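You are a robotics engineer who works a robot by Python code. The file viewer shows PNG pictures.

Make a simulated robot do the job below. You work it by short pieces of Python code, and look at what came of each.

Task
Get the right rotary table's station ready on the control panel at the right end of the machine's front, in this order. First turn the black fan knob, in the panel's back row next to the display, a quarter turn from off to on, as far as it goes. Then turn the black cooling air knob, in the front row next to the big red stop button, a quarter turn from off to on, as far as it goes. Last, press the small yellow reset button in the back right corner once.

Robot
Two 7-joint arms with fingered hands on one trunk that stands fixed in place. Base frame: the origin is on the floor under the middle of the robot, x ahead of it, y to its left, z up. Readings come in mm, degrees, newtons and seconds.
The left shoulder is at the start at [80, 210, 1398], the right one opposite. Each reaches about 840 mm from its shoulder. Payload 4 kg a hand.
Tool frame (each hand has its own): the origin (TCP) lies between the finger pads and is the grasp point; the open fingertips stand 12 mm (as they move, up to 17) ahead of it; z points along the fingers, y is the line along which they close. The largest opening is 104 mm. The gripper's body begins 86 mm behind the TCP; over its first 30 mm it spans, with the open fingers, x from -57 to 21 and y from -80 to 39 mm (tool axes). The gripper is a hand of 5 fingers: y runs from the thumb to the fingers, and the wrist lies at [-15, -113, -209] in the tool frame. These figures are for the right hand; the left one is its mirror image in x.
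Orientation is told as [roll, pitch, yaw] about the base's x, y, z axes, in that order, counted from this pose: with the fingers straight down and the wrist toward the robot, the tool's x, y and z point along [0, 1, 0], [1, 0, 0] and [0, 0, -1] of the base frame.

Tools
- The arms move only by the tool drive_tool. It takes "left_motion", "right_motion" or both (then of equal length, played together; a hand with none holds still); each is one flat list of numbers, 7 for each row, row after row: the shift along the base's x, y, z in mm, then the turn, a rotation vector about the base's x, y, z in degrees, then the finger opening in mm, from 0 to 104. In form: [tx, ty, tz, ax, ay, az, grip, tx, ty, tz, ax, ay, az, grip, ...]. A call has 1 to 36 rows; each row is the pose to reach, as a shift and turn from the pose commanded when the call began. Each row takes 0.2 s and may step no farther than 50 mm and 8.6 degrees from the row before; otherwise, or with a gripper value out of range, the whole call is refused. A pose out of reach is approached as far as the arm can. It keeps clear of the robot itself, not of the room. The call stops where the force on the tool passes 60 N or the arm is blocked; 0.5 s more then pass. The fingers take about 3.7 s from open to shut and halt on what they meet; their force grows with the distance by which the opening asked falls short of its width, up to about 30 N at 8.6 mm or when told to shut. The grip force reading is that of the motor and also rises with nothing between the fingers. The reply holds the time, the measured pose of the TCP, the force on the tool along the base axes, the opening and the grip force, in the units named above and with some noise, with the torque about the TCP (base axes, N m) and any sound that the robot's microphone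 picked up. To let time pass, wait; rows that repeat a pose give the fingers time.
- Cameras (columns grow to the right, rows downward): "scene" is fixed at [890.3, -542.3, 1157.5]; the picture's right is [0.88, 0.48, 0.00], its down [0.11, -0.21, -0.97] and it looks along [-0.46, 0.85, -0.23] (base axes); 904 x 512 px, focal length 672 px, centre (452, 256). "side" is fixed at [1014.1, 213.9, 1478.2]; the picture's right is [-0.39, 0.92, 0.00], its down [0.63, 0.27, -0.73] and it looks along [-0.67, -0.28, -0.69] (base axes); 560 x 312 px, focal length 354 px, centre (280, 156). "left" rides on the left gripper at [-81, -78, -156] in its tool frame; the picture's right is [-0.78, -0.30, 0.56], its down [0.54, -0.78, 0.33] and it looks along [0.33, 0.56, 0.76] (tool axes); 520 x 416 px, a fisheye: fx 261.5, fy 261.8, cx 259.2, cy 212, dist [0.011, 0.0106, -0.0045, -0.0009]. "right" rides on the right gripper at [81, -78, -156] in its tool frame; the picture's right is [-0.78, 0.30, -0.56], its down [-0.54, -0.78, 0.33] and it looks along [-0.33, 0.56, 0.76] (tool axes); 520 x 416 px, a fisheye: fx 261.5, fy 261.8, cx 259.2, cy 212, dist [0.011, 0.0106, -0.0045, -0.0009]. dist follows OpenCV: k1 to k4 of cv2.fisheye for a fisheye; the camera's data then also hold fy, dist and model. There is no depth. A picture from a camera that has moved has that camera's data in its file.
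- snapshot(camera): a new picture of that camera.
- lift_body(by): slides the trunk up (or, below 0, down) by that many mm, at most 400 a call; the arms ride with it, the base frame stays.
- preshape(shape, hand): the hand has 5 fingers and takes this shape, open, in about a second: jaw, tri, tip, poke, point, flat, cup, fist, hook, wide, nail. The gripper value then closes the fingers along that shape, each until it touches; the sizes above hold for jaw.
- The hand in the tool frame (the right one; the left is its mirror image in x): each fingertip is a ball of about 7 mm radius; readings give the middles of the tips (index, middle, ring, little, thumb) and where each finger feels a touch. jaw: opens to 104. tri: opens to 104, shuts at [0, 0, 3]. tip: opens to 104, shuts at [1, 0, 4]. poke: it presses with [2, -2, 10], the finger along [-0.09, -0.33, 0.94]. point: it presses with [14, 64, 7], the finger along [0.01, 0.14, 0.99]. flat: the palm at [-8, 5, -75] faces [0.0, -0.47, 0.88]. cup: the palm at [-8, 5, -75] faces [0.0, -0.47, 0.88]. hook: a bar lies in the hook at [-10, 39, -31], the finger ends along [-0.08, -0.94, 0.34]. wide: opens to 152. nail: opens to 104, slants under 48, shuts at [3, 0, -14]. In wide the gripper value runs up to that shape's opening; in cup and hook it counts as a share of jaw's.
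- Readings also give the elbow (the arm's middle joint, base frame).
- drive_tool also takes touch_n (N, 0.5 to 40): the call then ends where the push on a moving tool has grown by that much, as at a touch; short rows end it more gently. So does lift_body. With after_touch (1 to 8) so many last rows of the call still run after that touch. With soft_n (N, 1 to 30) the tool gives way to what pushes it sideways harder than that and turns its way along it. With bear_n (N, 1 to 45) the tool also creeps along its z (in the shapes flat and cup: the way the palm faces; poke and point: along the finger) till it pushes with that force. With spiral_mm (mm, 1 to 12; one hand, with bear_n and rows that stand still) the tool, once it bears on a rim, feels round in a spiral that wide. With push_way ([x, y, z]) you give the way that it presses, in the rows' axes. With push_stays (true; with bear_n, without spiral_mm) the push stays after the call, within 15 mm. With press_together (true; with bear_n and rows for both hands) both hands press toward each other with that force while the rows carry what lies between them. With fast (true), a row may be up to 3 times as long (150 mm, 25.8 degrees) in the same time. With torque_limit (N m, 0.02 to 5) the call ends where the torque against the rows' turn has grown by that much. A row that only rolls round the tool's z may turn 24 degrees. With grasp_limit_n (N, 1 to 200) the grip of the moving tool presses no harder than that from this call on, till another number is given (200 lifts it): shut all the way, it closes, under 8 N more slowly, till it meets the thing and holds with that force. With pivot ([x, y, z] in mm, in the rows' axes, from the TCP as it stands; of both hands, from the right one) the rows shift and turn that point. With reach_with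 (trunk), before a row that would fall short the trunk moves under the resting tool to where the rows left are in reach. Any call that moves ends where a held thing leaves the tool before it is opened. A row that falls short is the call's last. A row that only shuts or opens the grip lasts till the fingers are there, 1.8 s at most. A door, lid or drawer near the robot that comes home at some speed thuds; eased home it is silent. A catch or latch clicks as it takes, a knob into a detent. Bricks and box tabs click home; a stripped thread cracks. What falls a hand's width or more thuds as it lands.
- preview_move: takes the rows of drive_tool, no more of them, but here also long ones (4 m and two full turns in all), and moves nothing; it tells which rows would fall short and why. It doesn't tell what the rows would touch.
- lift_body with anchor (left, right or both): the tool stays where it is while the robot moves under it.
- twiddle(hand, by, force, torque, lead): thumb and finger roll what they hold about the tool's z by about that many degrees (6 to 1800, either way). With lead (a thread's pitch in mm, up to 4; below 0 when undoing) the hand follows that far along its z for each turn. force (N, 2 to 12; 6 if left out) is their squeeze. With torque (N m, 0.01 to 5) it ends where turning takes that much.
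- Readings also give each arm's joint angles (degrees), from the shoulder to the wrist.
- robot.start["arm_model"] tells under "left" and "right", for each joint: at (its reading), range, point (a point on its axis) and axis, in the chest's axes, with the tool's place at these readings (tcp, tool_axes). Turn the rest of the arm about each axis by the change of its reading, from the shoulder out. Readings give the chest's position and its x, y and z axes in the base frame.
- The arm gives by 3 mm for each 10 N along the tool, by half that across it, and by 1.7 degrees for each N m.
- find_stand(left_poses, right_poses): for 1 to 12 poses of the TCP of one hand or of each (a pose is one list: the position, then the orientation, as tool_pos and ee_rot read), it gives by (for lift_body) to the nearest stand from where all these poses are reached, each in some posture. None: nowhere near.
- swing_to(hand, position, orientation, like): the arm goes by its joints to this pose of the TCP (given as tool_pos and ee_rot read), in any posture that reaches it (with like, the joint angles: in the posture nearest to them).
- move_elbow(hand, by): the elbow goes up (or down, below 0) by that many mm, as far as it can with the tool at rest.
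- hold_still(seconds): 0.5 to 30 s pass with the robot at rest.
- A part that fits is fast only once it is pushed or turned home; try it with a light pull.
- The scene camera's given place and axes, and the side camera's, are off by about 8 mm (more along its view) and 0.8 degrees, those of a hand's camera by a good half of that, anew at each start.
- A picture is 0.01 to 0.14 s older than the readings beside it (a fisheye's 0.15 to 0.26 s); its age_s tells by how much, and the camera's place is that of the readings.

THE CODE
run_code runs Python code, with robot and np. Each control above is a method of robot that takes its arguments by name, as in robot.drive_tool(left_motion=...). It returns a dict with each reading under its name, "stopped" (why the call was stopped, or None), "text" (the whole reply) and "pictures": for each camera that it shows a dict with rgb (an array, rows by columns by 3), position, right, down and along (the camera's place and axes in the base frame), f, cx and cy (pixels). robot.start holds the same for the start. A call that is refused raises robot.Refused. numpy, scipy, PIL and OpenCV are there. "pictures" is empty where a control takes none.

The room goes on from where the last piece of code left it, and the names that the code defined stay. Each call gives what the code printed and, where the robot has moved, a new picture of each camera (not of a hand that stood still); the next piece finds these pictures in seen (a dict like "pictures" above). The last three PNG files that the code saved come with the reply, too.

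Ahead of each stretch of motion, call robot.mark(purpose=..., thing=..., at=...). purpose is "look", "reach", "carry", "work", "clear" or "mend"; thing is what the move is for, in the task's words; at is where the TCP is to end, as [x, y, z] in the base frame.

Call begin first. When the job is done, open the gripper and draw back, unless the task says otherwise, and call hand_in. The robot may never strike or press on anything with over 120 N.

Request:
begin()

```text
The code runs in /workdir/runs/start0.
t: 0.0
left_tool_pos: [467.6, 193.5, 1089.5]
left_ee_rot: [0.1, 0.1, -0.1]
left_ft_force: [0.5, -0.9, -0.3]
left_wrist_torque: [-0.01, 0.01, -0.01]
left_finger_gap: 103.3
left_grasp_force: 0.1
left_shape: jaw
left_fingertips: [[-5.7, 58.7, 3.6], [10.8, 58.8, 3.8], [28.0, 59.1, -0.5], [43.0, 56.9, -20.0], [0.0, -59.0, 2.1]]
left_joint angles: [0.7, 12.8, -0.8, 114.9, 0.1, -90.7, 0.1]
left_elbow: [129.1, 210.2, 1099.9]
right_tool_pos: [275.5, -107.6, 1103.5]
right_ee_rot: [0.0, 0.0, 0.0]
right_ft_force: [-0.3, 0.3, -0.9]
right_wrist_torque: [-0.01, 0.0, -0.03]
right_finger_gap: 103.8
right_grasp_force: 0.1
right_shape: jaw
right_fingertips: [[5.8, 58.5, 3.0], [-11.5, 58.3, 4.3], [-27.7, 59.0, 0.2], [-43.4, 57.7, -19.3], [0.2, -59.2, 2.8]]
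right_joint angles: [-19.5, -19.3, -23.4, 144.1, -30.2, -94.3, 28.7]
right_elbow: [-29.4, -255.4, 1120.3]
trunk travel left (down, up): [-773.0, 67.0]
chest position: [2.9, -0.2, 1397.5]
chest axes: [[1.0, -0.0002, -0.0013], [0.0002, 1.0, -0.0001], [0.0013, 0.0001, 1.0]]
at 0 s; pictures: scene, right, left, side
```

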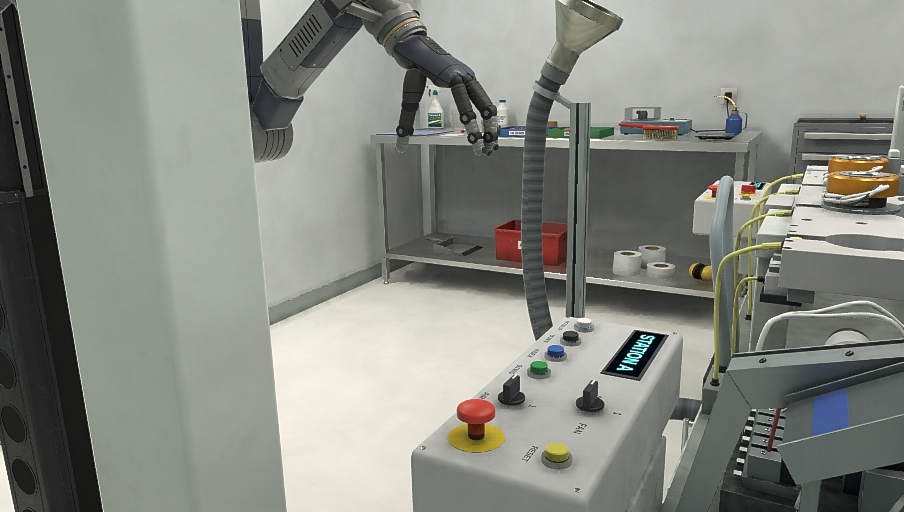

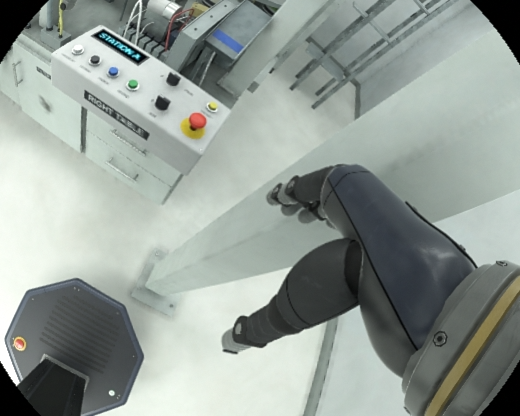

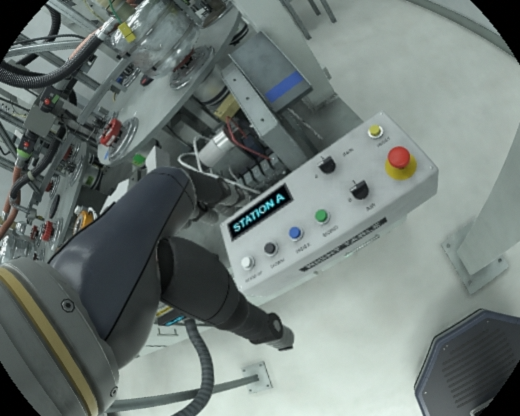

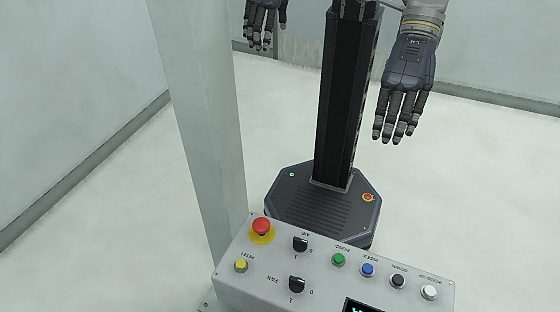

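```python
from PIL import Image
import cv2, json
P=robot.start['pictures']
for k,v in P.items():
    print(k,{a:(b if a!='rgb' else b.shape) for a,b in v.items()})
print(robot.start['arm_model'])
def crop(p,box,s,name):
    im=Image.fromarray(p['rgb']).crop(box)
    im=im.resize((im.width*s,im.height*s),Image.LANCZOS); im.save(name)
crop(P['scene'],(420,300,700,512),4,'a.png')
crop(P['side'],(200,200,460,312),5,'b.png')
crop(P['left'],(220,100,450,290),5,'c.png')
```

```text
scene {'position': array([ 890.3, -542.3, 1157.5]), 'right': array([0.8786, 0.4775, 0.    ]), 'down': array([ 0.1121, -0.2063, -0.972 ]), 'along': array([-0.4641,  0.8541, -0.2348]), 'f': 671.7, 'cx': 452.0, 'cy': 256.0, 'age_s': 0.054, 'rgb': (512, 904, 3)}
right {'position': array([ 198.7,  -26.3, 1259.8]), 'right': array([ 0.2953, -0.7771,  0.5557]), 'down': array([-0.7775, -0.5335, -0.333 ]), 'along': array([ 0.5553, -0.3337, -0.7617]), 'f': 261.5, 'cx': 259.2, 'cy': 212.0, 'fy': 261.8, 'dist': array([ 0.011 ,  0.0106, -0.0045, -0.0009]), 'model': 'fisheye', 'age_s': 0.213, 'rgb': (416, 520, 3)}
left {'position': array([ 390.2,  114. , 1245.9]), 'right': array([-0.2972, -0.7746, -0.5582]), 'down': array([-0.7768,  0.5361, -0.3305]), 'along': array([ 0.5552,  0.3353, -0.761 ]), 'f': 261.5, 'cx': 259.2, 'cy': 212.0, 'fy': 261.8, 'dist': array([ 0.011 ,  0.0106, -0.0045, -0.0009]), 'model': 'fisheye', 'age_s': 0.241, 'rgb': (416, 520, 3)}
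side {'position': array([1014.1,  213.9, 1478.2]), 'right': array([-0.388 ,  0.9217,  0.    ]), 'down': array([ 0.6346,  0.2672, -0.7252]), 'along': array([-0.6684, -0.2814, -0.6885]), 'f': 353.6, 'cx': 280.0, 'cy': 156.0, 'age_s': 0.039, 'rgb': (312, 560, 3)}
{'left': {'at': [0.7, 12.78, -0.79, 114.9, 0.09, -90.66, 0.14], 'range': [[-107.0, 107.0], [-66.0, 124.0], [-147.0, 147.0], [2.0, 147.0], [-164.0, 164.0], [-115.0, 115.0], [-172.0, 172.0]], 'point': [[78.1, 209.9, 70.2], [78.2, 209.9, 0.2], [98.2, 210.1, -87.5], [125.5, 210.8, -296.7], [189.1, 210.5, -222.1], [350.4, 209.9, -97.2], [392.6, 209.9, -153.1]], 'axis': [[-0.0013, -0.0001, 1.0], [0.0123, -0.9999, -0.0001], [-0.2225, -0.0028, 0.9749], [-0.0011, -1.0, -0.0031], [-0.7907, 0.0028, -0.6123], [-0.0021, -1.0, -0.0018], [-0.6031, -0.0002, 0.7977]], 'slides': [False, False, False, False, False, False, False], 'tcp': [464.2, 194.9, -306.3], 'tool_axes': [[0.0001, 1.0, 0.0003], [1.0, -0.0001, 0.0016], [0.0016, 0.0003, -1.0]]}, 'right': {'at': [-19.45, -19.31, -23.41, 144.13, -30.21, -94.31, 28.68], 'range': [[-107.0, 107.0], [-66.0, 124.0], [-147.0, 147.0], [2.0, 147.0], [-164.0, 164.0], [-115.0, 115.0], [-172.0, 172.0]], 'point': [[78.1, -210.1, 70.2], [78.2, -210.1, 0.2], [50.2, -220.0, -84.8], [-28.7, -256.4, -277.0], [26.5, -220.0, -204.6], [159.7, -122.5, -84.7], [202.0, -122.5, -140.5]], 'axis': [[0.0013, 0.0001, -1.0], [0.333, -0.9429, 0.0004], [-0.3106, -0.11, -0.9442], [0.6593, -0.7404, -0.1306], [0.6529, 0.4777, 0.5878], [0.3821, -0.8778, 0.2889], [0.6031, 0.0, -0.7977]], 'slides': [False, False, False, False, False, False, False], 'tcp': [273.6, -107.5, -293.7], 'tool_axes': [[0.0008, 1.0, 0.0006], [1.0, -0.0008, 0.0016], [0.0016, 0.0006, -1.0]]}}
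at 0 s; pictures: a.png, b.png, c.png
```

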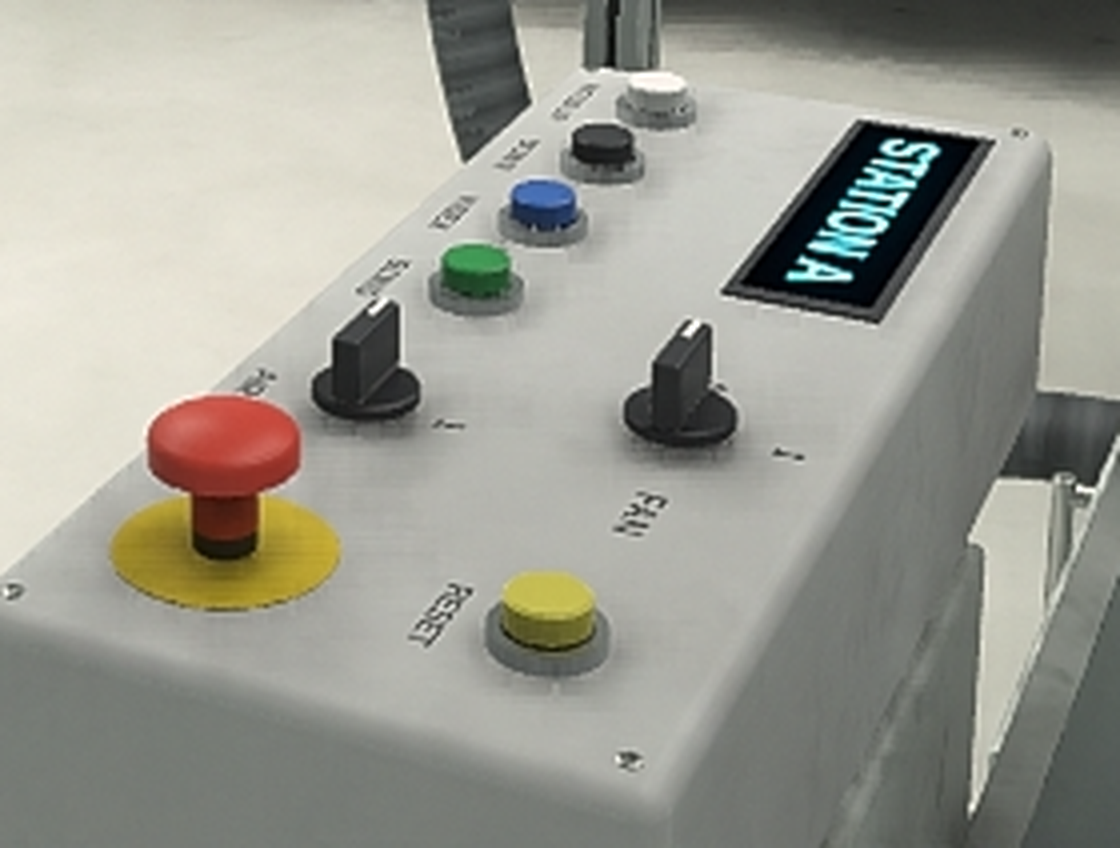

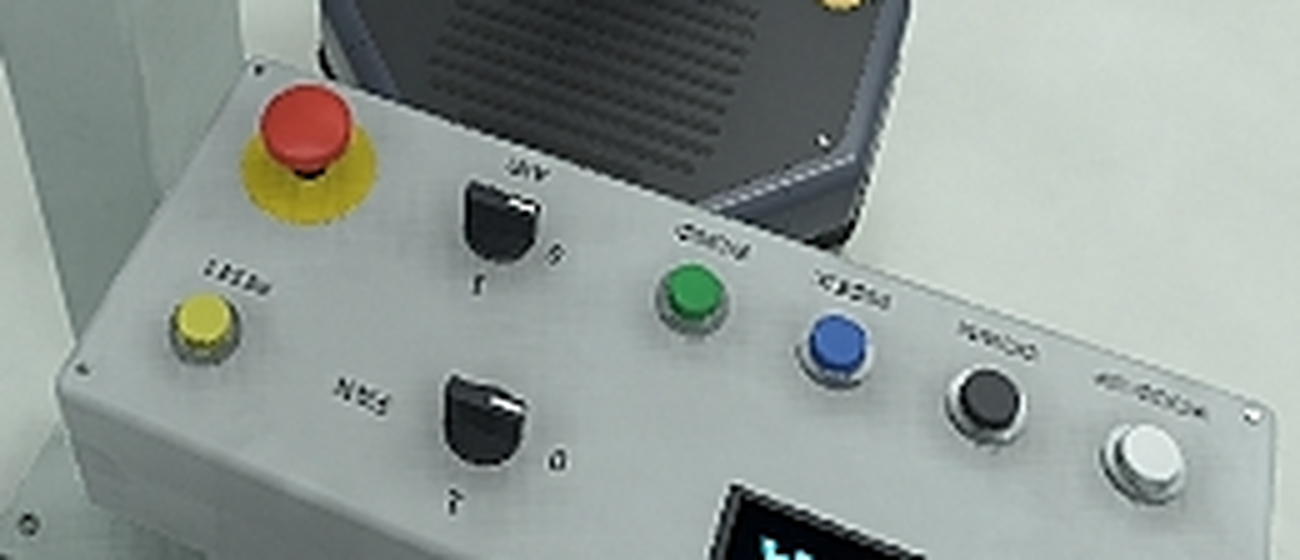

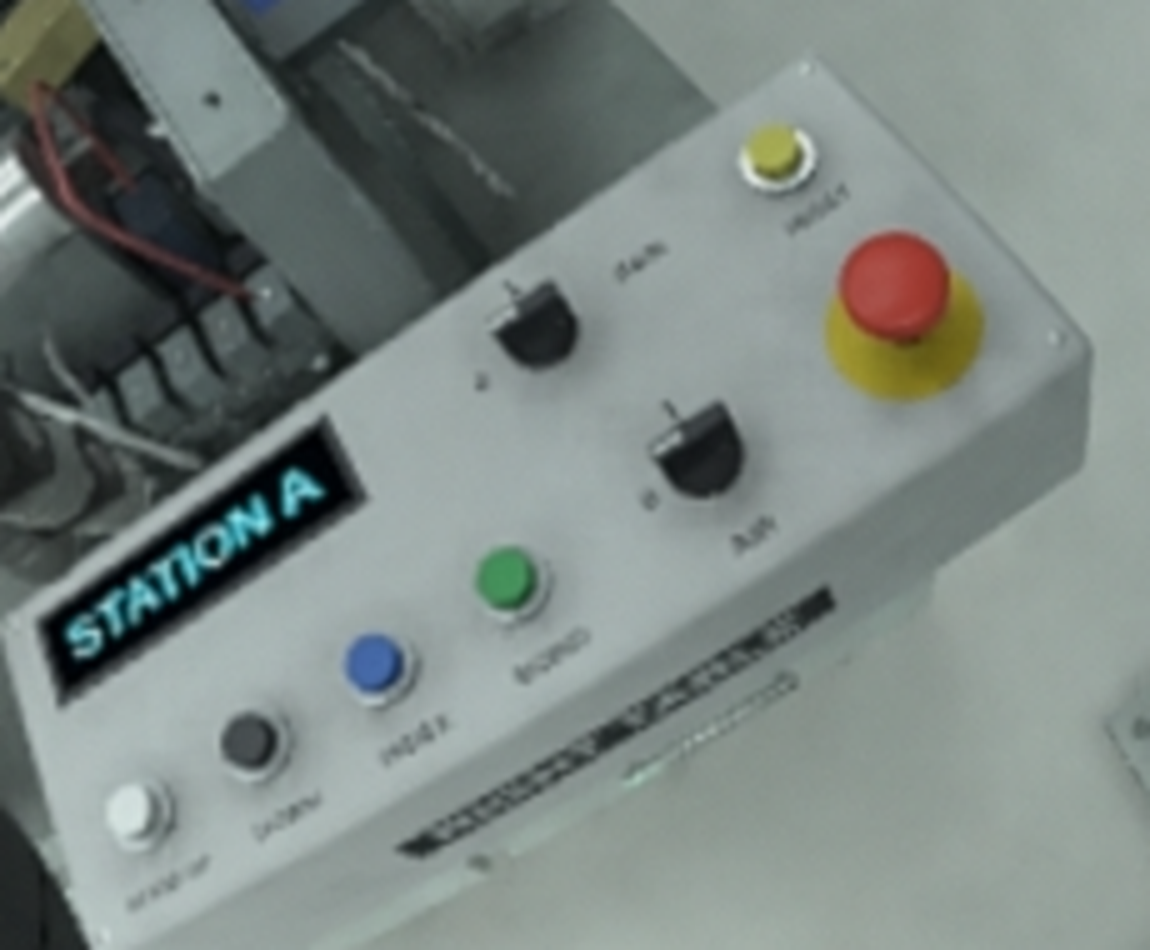

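```python
def snap(cam,n=6):
    ps=[]
    for i in range(n):
        r=robot.snapshot(camera=cam)
        ps.append(r['pictures'][cam])
    p=dict(ps[-1]); p['rgb']=np.mean([q['rgb'].astype(float) for q in ps],0).round().astype(np.uint8)
    for k in ('position','right','down','along'):
        p[k]=np.mean([q[k] for q in ps],0)
    return p
A={c:snap(c) for c in ('scene','side','left','right')}
crop(A['right'],(40,15,240,180),6,'a.png')
crop(A['right'],(0,0,520,416),2,'b.png')
crop(A['left'],(0,0,520,416),2,'c.png')
```

```text
at 0 s; pictures: a.png, b.png, c.png
```

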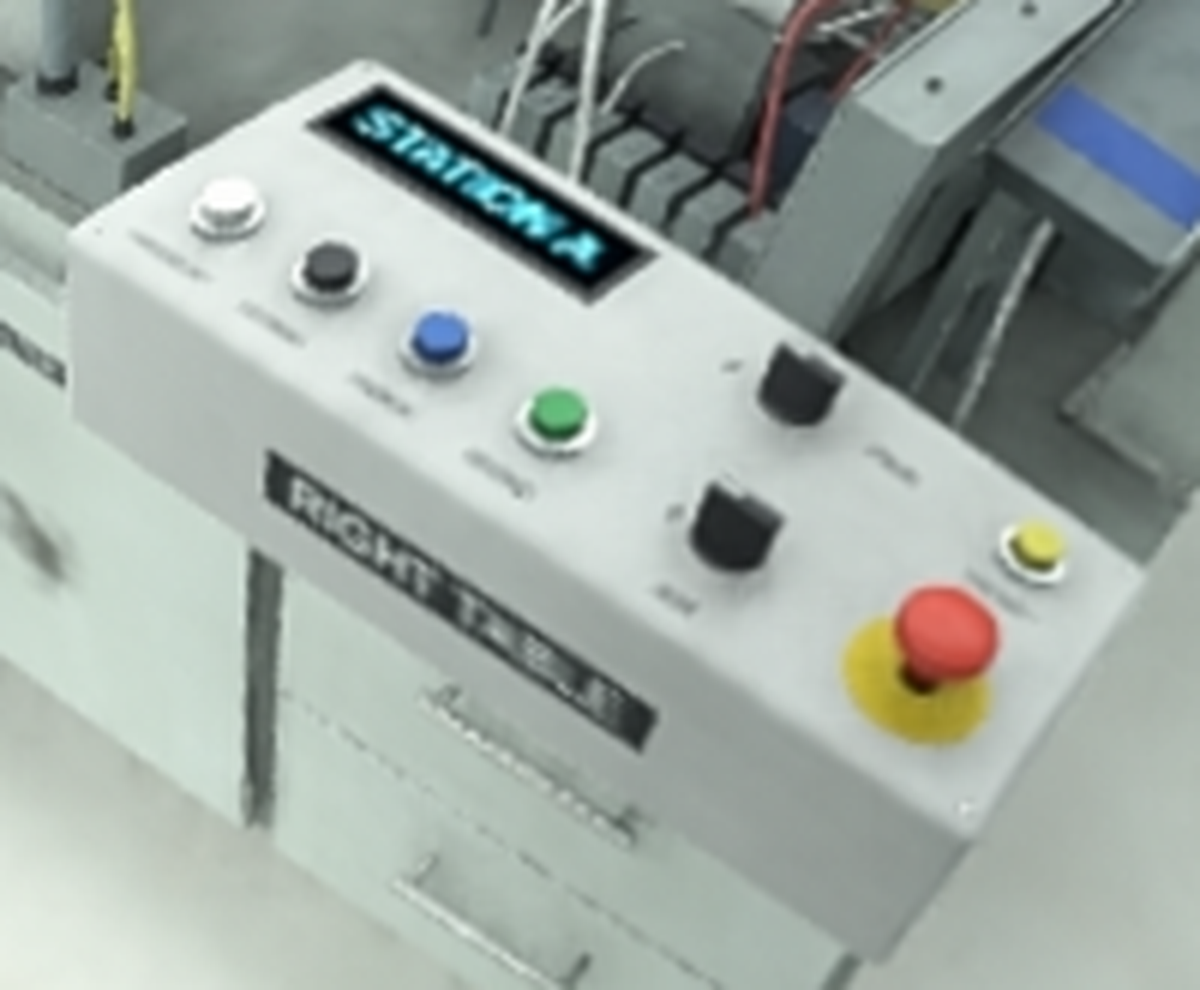

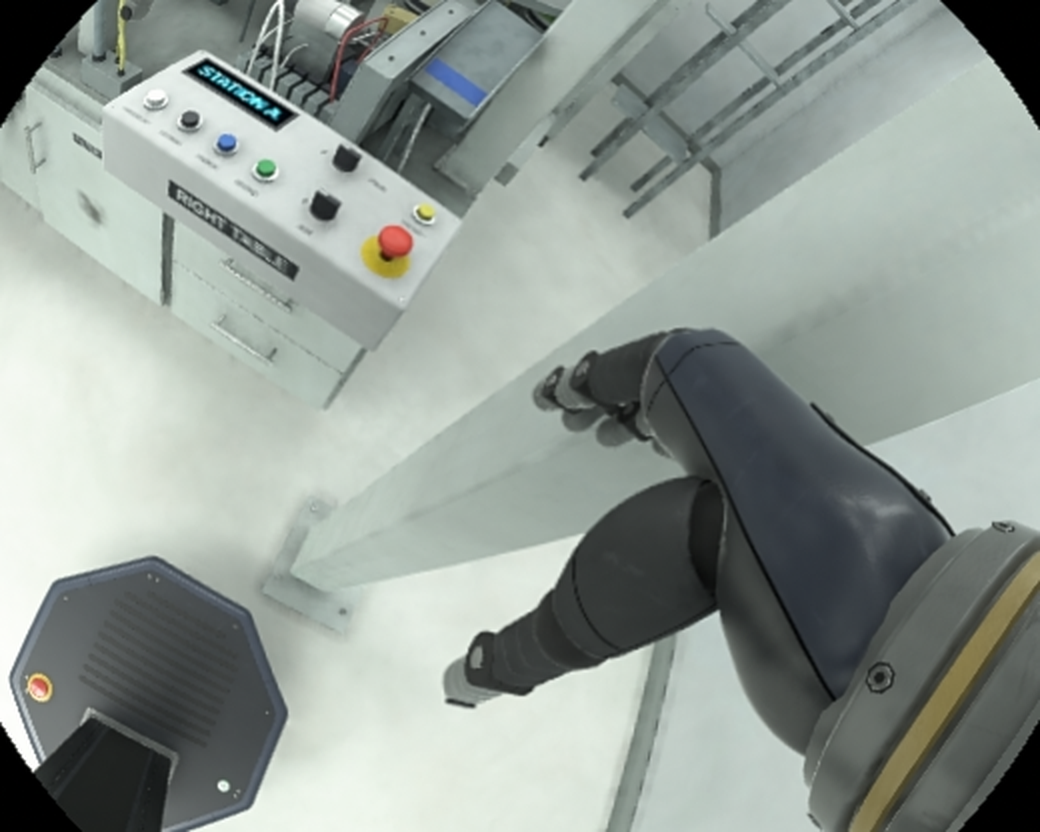

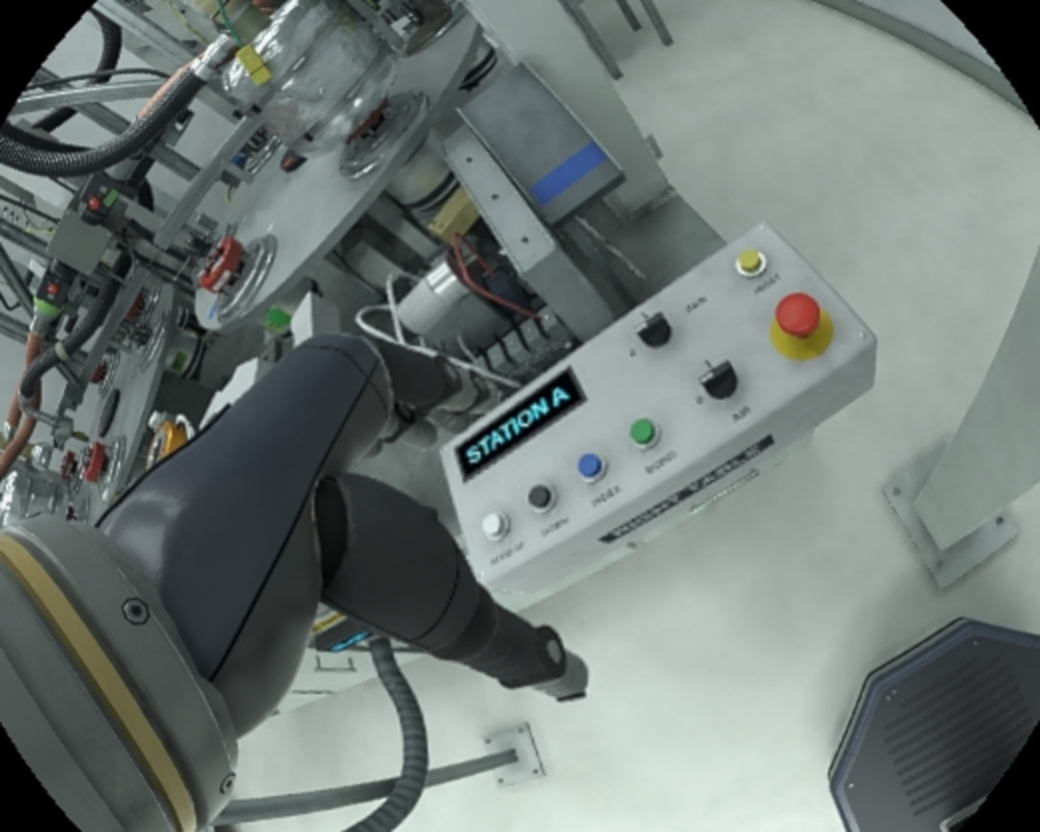

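```python
from scipy.optimize import least_squares
from scipy.spatial.transform import Rotation as Rot
np.set_printoptions(precision=1,suppress=True,linewidth=160)
def camR(p):
    M=np.array([p['right'],p['down'],p['along']]).T
    u,s,vt=np.linalg.svd(M); return u@vt
def proj(p,X,d=None):
    R=camR(p); t=np.array(p['position'],float)
    if d is not None:
        t=t+R@d[:3]; R=R@Rot.from_rotvec(np.radians(d[3:6])).as_matrix()
    c=(np.atleast_2d(X)-t)@R
    if p.get('model')=='fisheye':
        r=np.hypot(c[:,0],c[:,1]); th=np.arctan2(r,c[:,2]); k=p['dist']
        td=th*(1+k[0]*th**2+k[1]*th**4+k[2]*th**6+k[3]*th**8)
        o=np.c_[p['f']*td*c[:,0]/r+p['cx'],p['fy']*td*c[:,1]/r+p['cy']]
    else:
        o=np.c_[p['f']*c[:,0]/c[:,2]+p['cx'],p['f']*c[:,1]/c[:,2]+p['cy']]
    return o if np.ndim(X)>1 else o[0]
def ray(p,uv,d=None):
    R=camR(p); t=np.array(p['position'],float)
    if d is not None:
        t=t+R@d[:3]; R=R@Rot.from_rotvec(np.radians(d[3:6])).as_matrix()
    x=(uv[0]-p['cx'])/p['f']; y=(uv[1]-p['cy'])/p.get('fy',p['f'])
    if p.get('model')=='fisheye':
        td=np.hypot(x,y); th=td; k=p['dist']
        for i in range(20): th=td/(1+k[0]*th**2+k[1]*th**4+k[2]*th**6+k[3]*th**8)
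        v=np.array([np.sin(th)*x/td,np.sin(th)*y/td,np.cos(th)])
    else:
        v=np.array([x,y,1.]); v/=np.linalg.norm(v)
    return t,R@v
def onz(p,uv,z,d=None):
    t,v=ray(p,uv,d); return t+v*(z-t[2])/v[2]
sc=lambda x,y:(420+x/4,300+y/4)
sd=lambda x,y:(200+x/5,200+y/5)
lf=lambda x,y:(220+x/5,100+y/5)
rt=lambda x,y:(40+x/6,15+y/6)
obs={
'yellow':dict(scene=sc(549,594),side=sd(204,316),left=lf(771,149),right=rt(1040,542)),
'green':dict(scene=sc(476,259),side=sd(693,289),left=lf(504,576),right=rt(558,410)),
'blue':dict(scene=sc(544,193),side=sd(839,341),left=lf(373,661),right=rt(440,333)),
'black':dict(scene=sc(603,136),side=sd(991,396),left=lf(247,739),right=rt(329,262)),
'white':dict(scene=sc(657,84),side=sd(1150,452),left=lf(133,812),right=rt(227,198)),
'red':dict(scene=sc(224,428),side=sd(305,122),left=lf(894,283),right=rt(949,628)),
'ydisc':dict(scene=sc(225,549),side=sd(309,168),left=lf(904,326),right=rt(917,679)),
's1':dict(scene=sc(629,761),side=sd(82,369),left=lf(806,68)),
's2':dict(scene=sc(12,591),side=sd(258,69),left=lf(1058,338),right=rt(964,805)),
's3':dict(side=sd(1252,414),left=lf(103,936),right=rt(98,231)),
'd1':dict(scene=sc(721,293),side=sd(733,482),left=lf(369,496),right=rt(590,305)),
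'd2':dict(scene=sc(880,324),left=lf(327,413),right=rt(660,256)),
'd3':dict(scene=sc(860,119),left=lf(59,709),right=rt(303,126)),
'd4':dict(scene=sc(996,139),left=lf(36,618),right=rt(382,81)),
'fan':dict(scene=sc(682,342),side=sd(487,394),left=lf(523,304),right=rt(812,360)),
'air':dict(scene=sc(366,320),side=sd(503,197),left=lf(689,428),right=rt(747,497)),
}
cams=['scene','side','left','right']; names=list(obs)
def res(x):
    D=x[:24].reshape(4,6); X=x[24:].reshape(-1,3); r=[]
    for i,n in enumerate(names):
        for c,uv in obs[n].items():
            r+=list((proj(A[c],X[i],D[cams.index(c)])-uv)/0.4)
    for j,c in enumerate(cams):
        s=np.array([5,5,8,.5,.5,.5])*(1 if j<2 else .55)
        r+=list(D[j]/s)
    return np.array(r)
x0=np.r_[np.zeros(24),np.tile([600,0,850],len(names))]
s=least_squares(res,x0)
D=dict(zip(cams,s.x[:24].reshape(4,6))); X=dict(zip(names,s.x[24:].reshape(-1,3)))
cov=np.linalg.inv(s.jac.T@s.jac); sg=np.sqrt(np.diag(cov))[24:].reshape(-1,3)
for n,g in zip(names,sg): print(n,X[n],g)
print(D,s.cost,len(s.fun))
for uv in [(292,572),(330,592),(262,590),(345,632),(315,492)]:
    print('R',onz(A['right'],np.array(uv)/2,10,D['right']))
for uv in [(915,510),(942,550),(882,485),(942,588),(1018,537)]:
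    print('L',onz(A['left'],np.array(uv)/2,10,D['left']))
print(onz(A['left'],np.array((515,756))/2,10,D['left']))
for c,uvs in dict(scene=[(240,0),(287,511),(22,0),(103,511)],side=[(150,0),(227,0),(213,262),(248,212),(197,0)],right=[(260,190),(400,109),(500,196),(270,275)]).items():
    for uv in uvs:
        t,v=ray(A[c],uv,D[c]); print(c,uv,t,np.degrees(np.arctan2(v[1],v[0])))
```

```text
yellow [701.9   5.1 823.9] [3.2 2.5 3.8]
green [611.7 184.2 823. ] [3.  2.7 4. ]
blue [611.5 244.4 823.3] [3.  3.  4.1]
black [611.3 304.6 823.1] [3.1 3.3 4.2]
white [610.8 364.6 823.1] [3.1 3.7 4.3]
red [611.9   9.4 843.6] [2.9 2.4 3.7]
ydisc [612.7   9.1 809.9] [2.9 2.4 3.9]
s1 [735.5 -33.4 811.4] [3.4 2.6 3.8]
s2 [574.4 -34.1 809.7] [2.8 2.4 3.9]
s3 [572.3 402.5 811.3] [3.1 4.  4.5]
d1 [680.1 219.5 812.6] [3.3 2.9 4.1]
d2 [729.3 219.6 812.6] [3.5 3.  4.1]
d3 [679.9 390.5 813. ] [3.5 3.9 4.5]
d4 [728.8 388.3 814.9] [3.7 3.9 4.4]
fan [696.4 123.9 839.2] [3.2 2.5 3.8]
air [612.2  98.8 837.9] [2.9 2.4 3.8]
{'scene': array([  0.6,  -4.1, -10.5,  -0.8,  -0.5,   0.2]), 'side': array([ 1.8,  0.3,  3.9, -0.3,  0.4, -0.3]), 'left': array([ 0.9,  0. , -2.3,  0. ,  0.2, -0.1]), 'right': array([-1.6, -0.8,  2.3, -0. , -0.4,  0.3])} 23.371373475907234 142
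R [ 389.5 -159.4   10. ]
R [ 390.5 -261.2   10. ]
R [ 317.6 -115.4   10. ]
R [ 319.7 -333.7   10. ]
R [ 589.9 -120.6   10. ]
L [ 492.3 -154.1   10. ]
L [ 383.4 -161.2   10. ]
L [ 582.5 -119.2   10. ]
L [ 313.1 -120.2   10. ]
L [ 304.5 -330.1   10. ]
[ 376.6 1013.8   10. ]
scene (240, 0) [ 895.3 -550.2 1163.9] 135.4186821899108
scene (287, 511) [ 895.3 -550.2 1163.9] 134.81621507665443
scene (22, 0) [ 895.3 -550.2 1163.9] 149.94318907857408
scene (103, 511) [ 895.3 -550.2 1163.9] 149.8003183458565
side (150, 0) [1011.   214.5 1475.3] -137.73671799501219
side (227, 0) [1011.   214.5 1475.3] -149.14208322560742
side (213, 262) [1011.   214.5 1475.3] -137.78583720643914
side (248, 212) [1011.   214.5 1475.3] -149.4679168307629
side (197, 0) [1011.   214.5 1475.3] -144.5678291455104
right (260, 190) [ 200.1  -25.4 1257.5] -24.768922178770357
right (400, 109) [ 200.1  -25.4 1257.5] -27.715797274509043
right (500, 196) [ 200.1  -25.4 1257.5] -52.183682284100016
right (270, 275) [ 200.1  -25.4 1257.5] -52.68680236540031
at 0 s; pictures: none, as the robot has not moved
```

```python
poses=[[696,124,832,0,0,0],[696,124,832,0,0,-45],[696,124,832,0,0,-95],[612,99,832,0,0,0],[612,99,832,0,0,-95],[702,5,830,0,0,-45],[702,5,830,0,0,-90]]
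print(robot.find_stand(left_poses=poses))
print(robot.preview_move(left_motion=[228,-70,-200,0,0,0,40, 228,-70,-258,0,0,0,40, 228,-70,-258,0,0,-95,40]))
# knob sizes
for n,pts in dict(fan=[(653,361),(683,366),(712,322),(686,319)],air=[(333,340),(361,344),(399,301),(373,298)]).items():
    print(n,[onz(A['scene'],sc(*q),X[n][2],D['scene']) for q in pts])
crop(A['scene'],(490,365,630,425),9,'a.png')
crop(A['scene'],(600,100,904,512),3,'b.png')
crop(A['side'],(280,228,325,305),12,'c.png')
```

```text
{'stopped': None, 'text': 'by: None', 'by': None, 'pictures': {}}
{'stopped': None, 'text': 'left hand would fall short: row 2, 3 (row 2: joint 4 at its end (1 is at the shoulder); short by 32.0 mm and 0.0 degrees; no clear posture reaches the last pose from here; with reach_with the robot looks for a place from which the rows are in reach)\nleft fingertips at the last pose, as now bent (base frame): [[683.0, 68.0, 830.0], [700.0, 65.0, 829.0], [717.0, 63.0, 833.0], [732.0, 64.0, 852.0], [699.0, 184.0, 831.0]]', 'left hand would fall short': 'row 2, 3 (row 2: joint 4 at its end (1 is at the shoulder); short by 32.0 mm and 0.0 degrees; no clear posture reaches the last pose from here; with reach_with the robot looks for a place from which the rows are in reach)', 'left fingertips at the last pose, as now bent (base frame)': [[683.0, 68.0, 830.0], [700.0, 65.0, 829.0], [717.0, 63.0, 833.0], [732.0, 64.0, 852.0], [699.0, 184.0, 831.0]], 'pictures': {}}
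fan [array([693.2, 108.3, 839.2]), array([701.3, 109.1, 839.2]), array([699.9, 140.1, 839.2]), array([692.8, 138.6, 839.2])]
air [array([609.7,  81.4, 837.9]), array([617.6,  82.7, 837.9]), array([615.6, 113.9, 837.9]), array([608.2, 112.3, 837.9])]
at 0 s; pictures: scene, side, a.png, b.png, c.png
```

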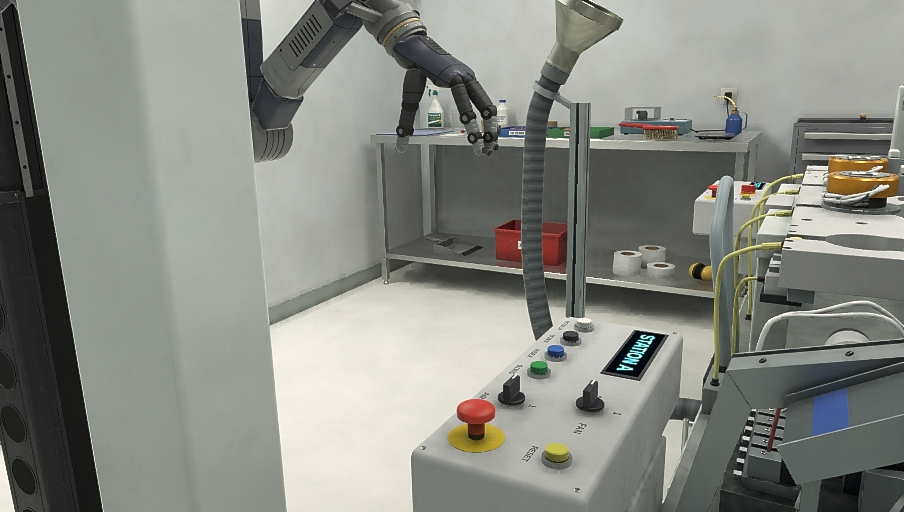

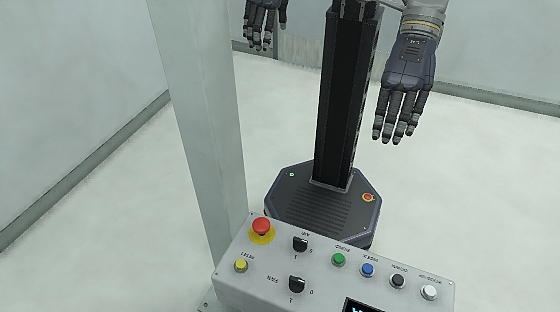

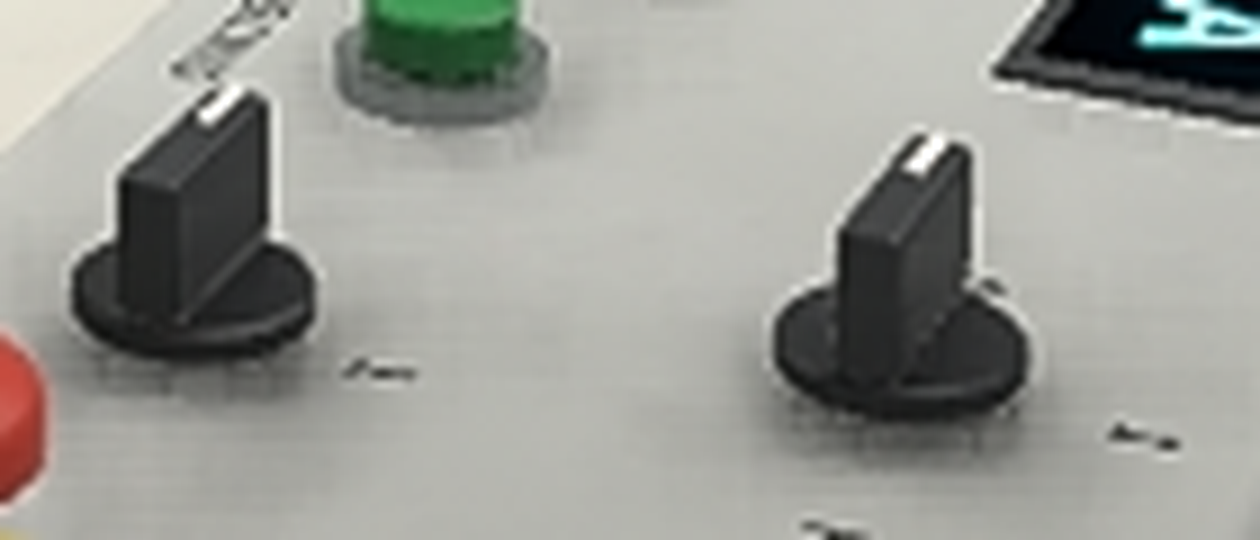

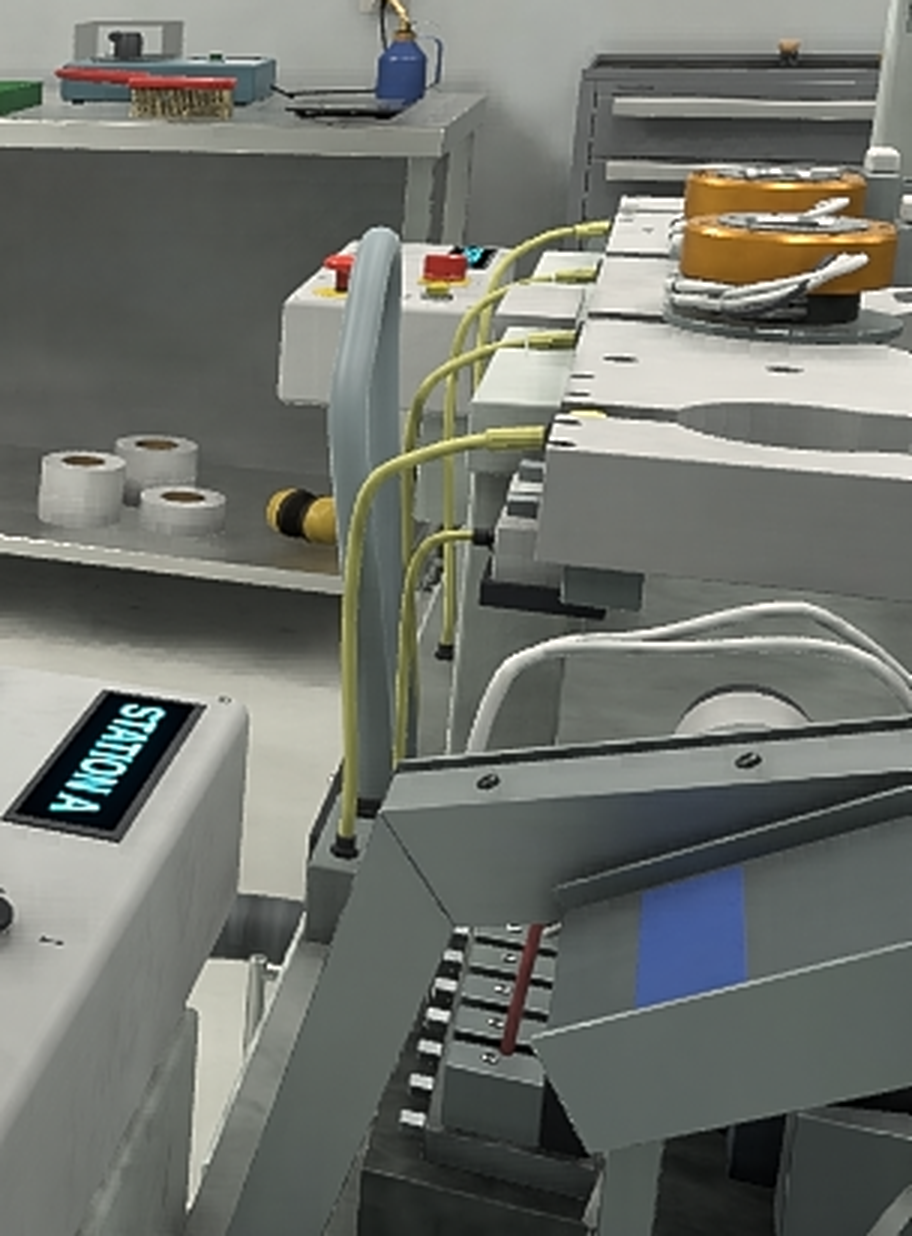

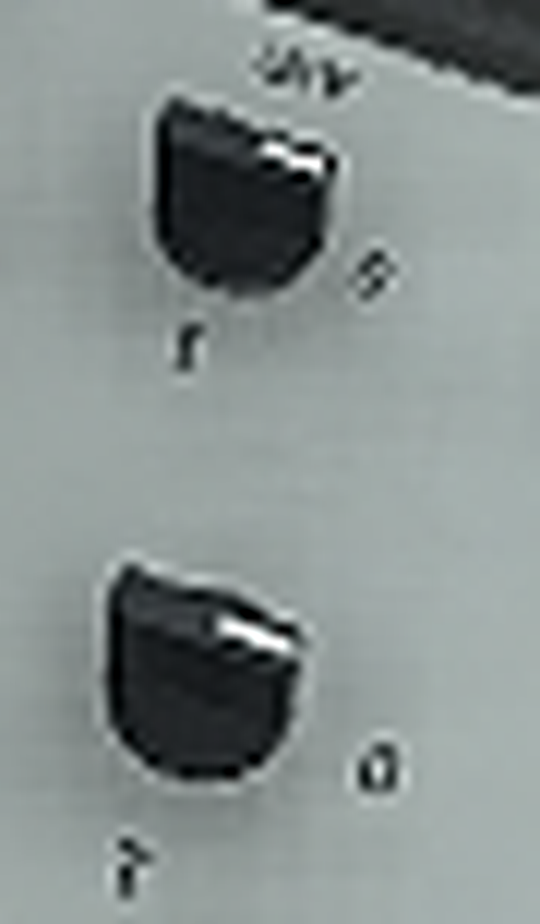

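```python
M=robot.start['arm_model']['left']
q0=np.array(M['at']); rng=np.array(M['range']); pts=np.array(M['point']); axs=np.array(M['axis'])
R0=np.array([[0,1,0],[1,0,0],[0,0,-1.]]).T
def fk(q,chest):
    R=np.eye(3); t=np.zeros(3); J=[]
    for i in range(7):
        J.append(R@pts[i]+t+chest)
        Ri=Rot.from_rotvec(axs[i]/np.linalg.norm(axs[i])*np.radians(q[i]-q0[i])).as_matrix()
        t=t+R@(pts[i]-Ri@pts[i]); R=R@Ri
    return R@np.array(M['tcp'])+t+chest, R@np.array(M['tool_axes']).T, np.array(J)
def ori(yaw,lean):
    return Rot.from_euler('z',yaw,degrees=True)*Rot.from_euler('x',lean,degrees=True)
def ik(p,O,chest,qs):
    Rt=O.as_matrix()@R0
    def f(q):
        a,R,_=fk(q,chest)
        return np.r_[a-p,5*np.degrees(Rot.from_matrix(R@Rt.T).as_rotvec()),0.02*(q-qs)]
    s=least_squares(f,np.clip(qs,rng[:,0]+1.1,rng[:,1]-1.1),bounds=(rng[:,0]+1,rng[:,1]-1))
    return s.x,np.linalg.norm(s.fun[:6])
for lean in (15,20,25):
    poses=[list(k)+list(ori(y,lean).as_euler('xyz',degrees=True)) for k in ([696,124,832],[612,99,832]) for y in (0,-45,-96)]+[[702,5,830,0,0,-25]]
    print(lean,robot.find_stand(left_poses=poses)['by'], (ori(0,lean).as_matrix()@R0)@np.array([15,-113,-209]))
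    for dz in (-200,-260):
        ch=np.array([2.9,-.2,1397.5+dz]); q=q0.copy()
        for k in ([696,124,832],[612,99,832]):
            for y in np.linspace(0,-96,9):
                q,e=ik(np.array(k),ori(y,lean),ch,q)
                if y in (0,-48,-96): print('  ',dz,k,y,q,round(e,1),fk(q,ch)[2][3])
```

```text
15 None [-113.   -39.6  205.8]
   -200 [696, 124, 832] 0.0 [-10.1  50.9 -10.1  44.2 -16.9 -63.3  17.1] 0.0 [299.2 174.6 993.8]
   -200 [696, 124, 832] -48.0 [  0.8  49.4  -9.4  46.8  23.9 -59.7 -50.7] 0.0 [296.2 215.9 987.8]
   -200 [696, 124, 832] -96.0 [   3.1   73.1   -4.     3.    44.9  -72.  -115.4] 8.5 [ 362.   226.3 1091.9]
   -200 [612, 99, 832] 0.0 [-18.6  35.6  -2.   69.1 -23.7 -73.8  15.8] 0.0 [231.8 159.7 942.4]
   -200 [612, 99, 832] -48.0 [ -5.   32.9  -3.2  73.3  15.8 -69.1 -45.4] 0.0 [227.2 198.  935.2]
   -200 [612, 99, 832] -96.0 [  2.7  47.6  -4.5  49.5  41.6 -86.9 -98.9] 0.0 [289.3 221.1 981.1]
   -260 [696, 124, 832] 0.0 [ -9.9  54.2  -9.7  50.2 -15.3 -71.9  13.4] 0.0 [310.3 173.4 946.6]
   -260 [696, 124, 832] -48.0 [  0.4  52.7  -7.9  52.7  22.  -68.6 -47.9] 0.0 [308.1 214.1 940.6]
   -260 [696, 124, 832] -96.0 [   3.3   77.    -3.4    6.7   43.   -78.7 -110.2] 0.0 [ 368.4  227.3 1051. ]
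   -260 [612, 99, 832] 0.0 [-18.2  40.2  -2.7  74.1 -22.4 -82.8  12.1] 0.0 [251.4 155.  896.1]
   -260 [612, 99, 832] -48.0 [ -5.7  37.7  -2.2  78.2  14.9 -78.7 -43.2] 0.0 [248.5 193.9 888.5]
   -260 [612, 99, 832] -96.0 [  2.   51.2  -2.8  55.2  40.7 -94.4 -93.5] 0.0 [302.3 218.6 934.3]
20 None [-113.   -57.4  201.5]
   -200 [696, 124, 832] 0.0 [-11.2  52.1 -12.8  41.6 -20.6 -64.2  19.3] 0.0 [302.6 170.4 998.3]
   -200 [696, 124, 832] -48.0 [  1.4  46.7 -13.3  51.   21.2 -57.  -48.5] 0.0 [286.2 219.4 978.1]
   -200 [696, 124, 832] -96.0 [   4.    68.6   -7.5   10.6   49.2  -71.5 -116.6] 0.0 [ 352.6  231.5 1070.4]
   -200 [612, 99, 832] 0.0 [-16.2  36.8  -9.8  66.8 -25.3 -75.9  19. ] 0.0 [239.9 167.2 946. ]
   -200 [612, 99, 832] -48.0 [ -1.2  30.9 -11.7  75.9  13.9 -65.6 -42.3] 0.0 [218.9 210.9 930.5]
   -200 [612, 99, 832] -96.0 [  6.7  44.  -11.8  55.4  46.6 -82.8 -99.1] 0.0 [273.9 236.6 968.6]
   -260 [696, 124, 832] 0.0 [-10.9  55.1 -12.2  48.1 -18.9 -72.6  14.7] 0.0 [312.7 169.4 950.2]
   -260 [696, 124, 832] -48.0 [  0.8  50.1 -11.1  56.8  19.4 -66.2 -46.6] 0.0 [298.9 216.7 930.6]
   -260 [696, 124, 832] -96.0 [   4.7   68.2   -6.9   22.9   46.5  -80.1 -108. ] 0.0 [ 351.3  234.5 1008.3]
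   -260 [612, 99, 832] 0.0 [-15.4  41.3 -10.8  72.  -23.3 -84.6  14.9] 0.0 [259.2 164.6 899.7]
   -260 [612, 99, 832] -48.0 [ -1.7  35.8 -10.9  81.   13.8 -75.4 -40.4] 0.0 [241.2 208.9 883.2]
   -260 [612, 99, 832] -96.0 [  6.1  47.7 -10.   61.   45.7 -90.2 -93.3] 0.0 [288.5 235.5 921.5]
25 -300.0 [-113.   -74.7  195.8]
   -200 [696, 124, 832] 0.0 [-12.4  53.4 -15.5  38.5 -24.  -65.2  21.5] 0.0 [ 306.4  165.5 1003.6]
   -200 [696, 124, 832] -48.0 [  2.4  44.3 -17.6  54.6  18.  -54.1 -46. ] 0.0 [276.9 223.8 970. ]
   -200 [696, 124, 832] -96.0 [   6.2   61.3  -12.2   23.7   53.3  -71.  -115.3] 0.0 [ 333.   241.5 1036.7]
   -200 [612, 99, 832] 0.0 [-13.4  38.6 -18.9  64.1 -25.6 -78.4  22.4] 0.0 [250.6 176.1 951.7]
   -200 [612, 99, 832] -48.0 [  4.1  29.6 -22.1  78.1  11.4 -62.1 -38.1] 0.0 [212.8 226.6 928. ]
   -200 [612, 99, 832] -96.0 [ 12.5  41.2 -21.5  60.4  52.1 -77.4 -99.3] 0.0 [259.  256.7 959.9]
   -260 [696, 124, 832] 0.0 [-12.   56.  -14.6  45.5 -22.2 -73.3  16.1] 0.0 [315.1 165.1 954.3]
   -260 [696, 124, 832] -48.0 [  1.4  47.7 -14.7  60.4  16.6 -63.6 -45.1] 0.0 [290.1 220.  921.8]
   -260 [696, 124, 832] -96.0 [   6.6   62.5  -10.3   32.8   49.8  -78.6 -107.9] 0.0 [336.4 242.7 982.3]
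   -260 [612, 99, 832] 0.0 [-13.6  42.7 -17.9  69.6 -24.2 -86.4  17.2] 0.0 [267.2 171.3 904.7]
   -260 [612, 99, 832] -48.0 [  2.1  34.3 -19.   83.5  11.6 -72.2 -37.6] 0.0 [234.6 221.9 879.5]
   -260 [612, 99, 832] -96.0 [ 10.7  44.7 -17.1  66.1  49.9 -85.4 -93.7] 0.0 [274.4 252.2 911.3]
at 0 s; pictures: scene, side
```

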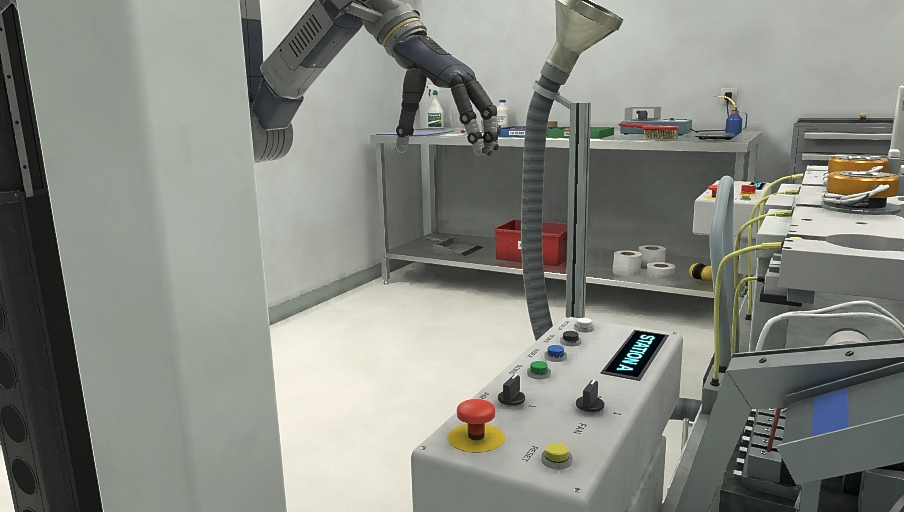

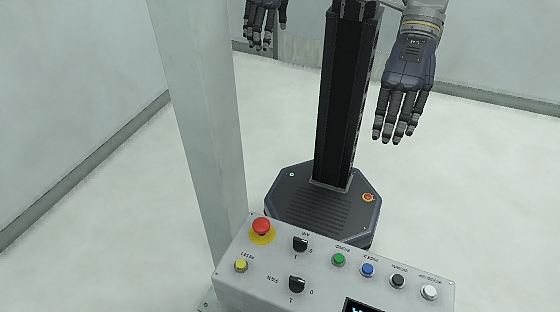

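```python
def show(r):
    print('\n'.join(l for l in r['text'].split('\n') if not l.startswith('right_') and not l.startswith('chest axes')))
cmd={'p':np.array(robot.start['left_tool_pos'],float),'O':Rot.identity(),'g':104.}
def ease(s): return s*s*(3-2*s)
def rows_to(p,O,g,n):
    dp=np.array(p)-cmd['p']; rv=np.degrees((O*cmd['O'].inv()).as_rotvec()); out=[]
    for i in range(1,n+1):
        s=ease(i/n); out+=list(dp*s)+list(rv*s)+[g]
    return [float(v) for v in out]
def go(p,O,g,n,**k):
    r=robot.drive_tool(left_motion=rows_to(p,O,g,n),**k)
    cmd.update(p=np.array(p,float),O=O,g=g); return r
print(robot.preview_move(left_motion=rows_to([696,123,1130],ori(0,25),34,12))['text'])
robot.mark(purpose='reach',thing='black fan knob',at=[696,123,835])
r=robot.preshape(shape='tri',hand='left'); show(r)
r=go([696,123,1130],ori(0,25),34,12); show(r)
B1={c:snap(c,4) for c in ('scene','side','left')}; rB1=r
if r['stopped'] is None:
    r=robot.lift_body(by=-255); show(r)
```

```text
every row is in reach
left fingertips at the last pose, as now bent (base frame): [[752.0, 120.0, 1126.0], [753.0, 136.0, 1132.0], [754.0, 150.0, 1143.0], [751.0, 155.0, 1167.0], [635.0, 125.0, 1130.0]]
t: 0.9
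left_tool_pos: [466.5, 196.6, 1090.4]
left_ee_rot: [0.1, 0.1, -0.1]
left_ft_force: [-0.2, -0.3, -0.2]
left_wrist_torque: [-0.01, -0.02, 0.02]
left_finger_gap: 102.0
left_grasp_force: 0.1
left_shape: tri
left_fingertips: [[-8.7, 58.3, 2.9], [9.3, 58.3, 3.7], [24.5, -7.8, -50.3], [35.2, -9.2, -56.3], [0.0, -59.0, 2.1]]
left_joint angles: [0.8, 12.8, -0.7, 114.9, 0.1, -90.7, 0.1]
left_elbow: [129.1, 210.2, 1099.9]
trunk travel left (down, up): [-773.0, 67.0]
chest position: [2.8, -0.2, 1397.5]
t: 4.4
left_tool_pos: [695.1, 125.3, 1130.4]
left_ee_rot: [24.8, 0.0, 0.0]
left_ft_force: [0.8, 0.0, -0.5]
left_wrist_torque: [0.03, 0.0, 0.01]
left_finger_gap: 34.5
left_grasp_force: 0.0
left_shape: tri
left_fingertips: [[-7.6, 24.5, 3.9], [7.7, 23.9, 3.9], [24.8, -7.8, -56.1], [36.6, -8.7, -62.0], [-0.5, -24.8, 2.4]]
left_joint angles: [-12.4, 57.9, -12.6, 49.9, -22.4, -78.4, 12.4]
left_elbow: [319.7, 160.4, 1224.1]
left joints allow a turn about the tool's z of: [70.0, -50.0]
trunk travel left (down, up): [-773.0, 67.0]
chest position: [2.5, -0.1, 1399.1]
t: 8.1
left_tool_pos: [694.8, 125.6, 877.1]
left_ee_rot: [24.8, 0.1, 0.1]
left_ft_force: [-0.2, -0.3, -0.1]
left_wrist_torque: [0.01, 0.01, 0.0]
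left_finger_gap: 34.5
left_grasp_force: 0.0
left_shape: tri
left_fingertips: [[-7.6, 24.5, 3.9], [7.7, 23.9, 3.9], [24.8, -7.8, -56.1], [36.6, -8.7, -62.0], [-0.5, -24.8, 2.4]]
left_joint angles: [-12.3, 58.2, -12.7, 49.6, -22.2, -78.3, 12.4]
left_elbow: [321.6, 164.0, 968.6]
trunk travel left (down, up): [-518.0, 322.0]
chest position: [1.7, -0.7, 1143.9]
at 8 s; pictures: scene, right, left, side
```

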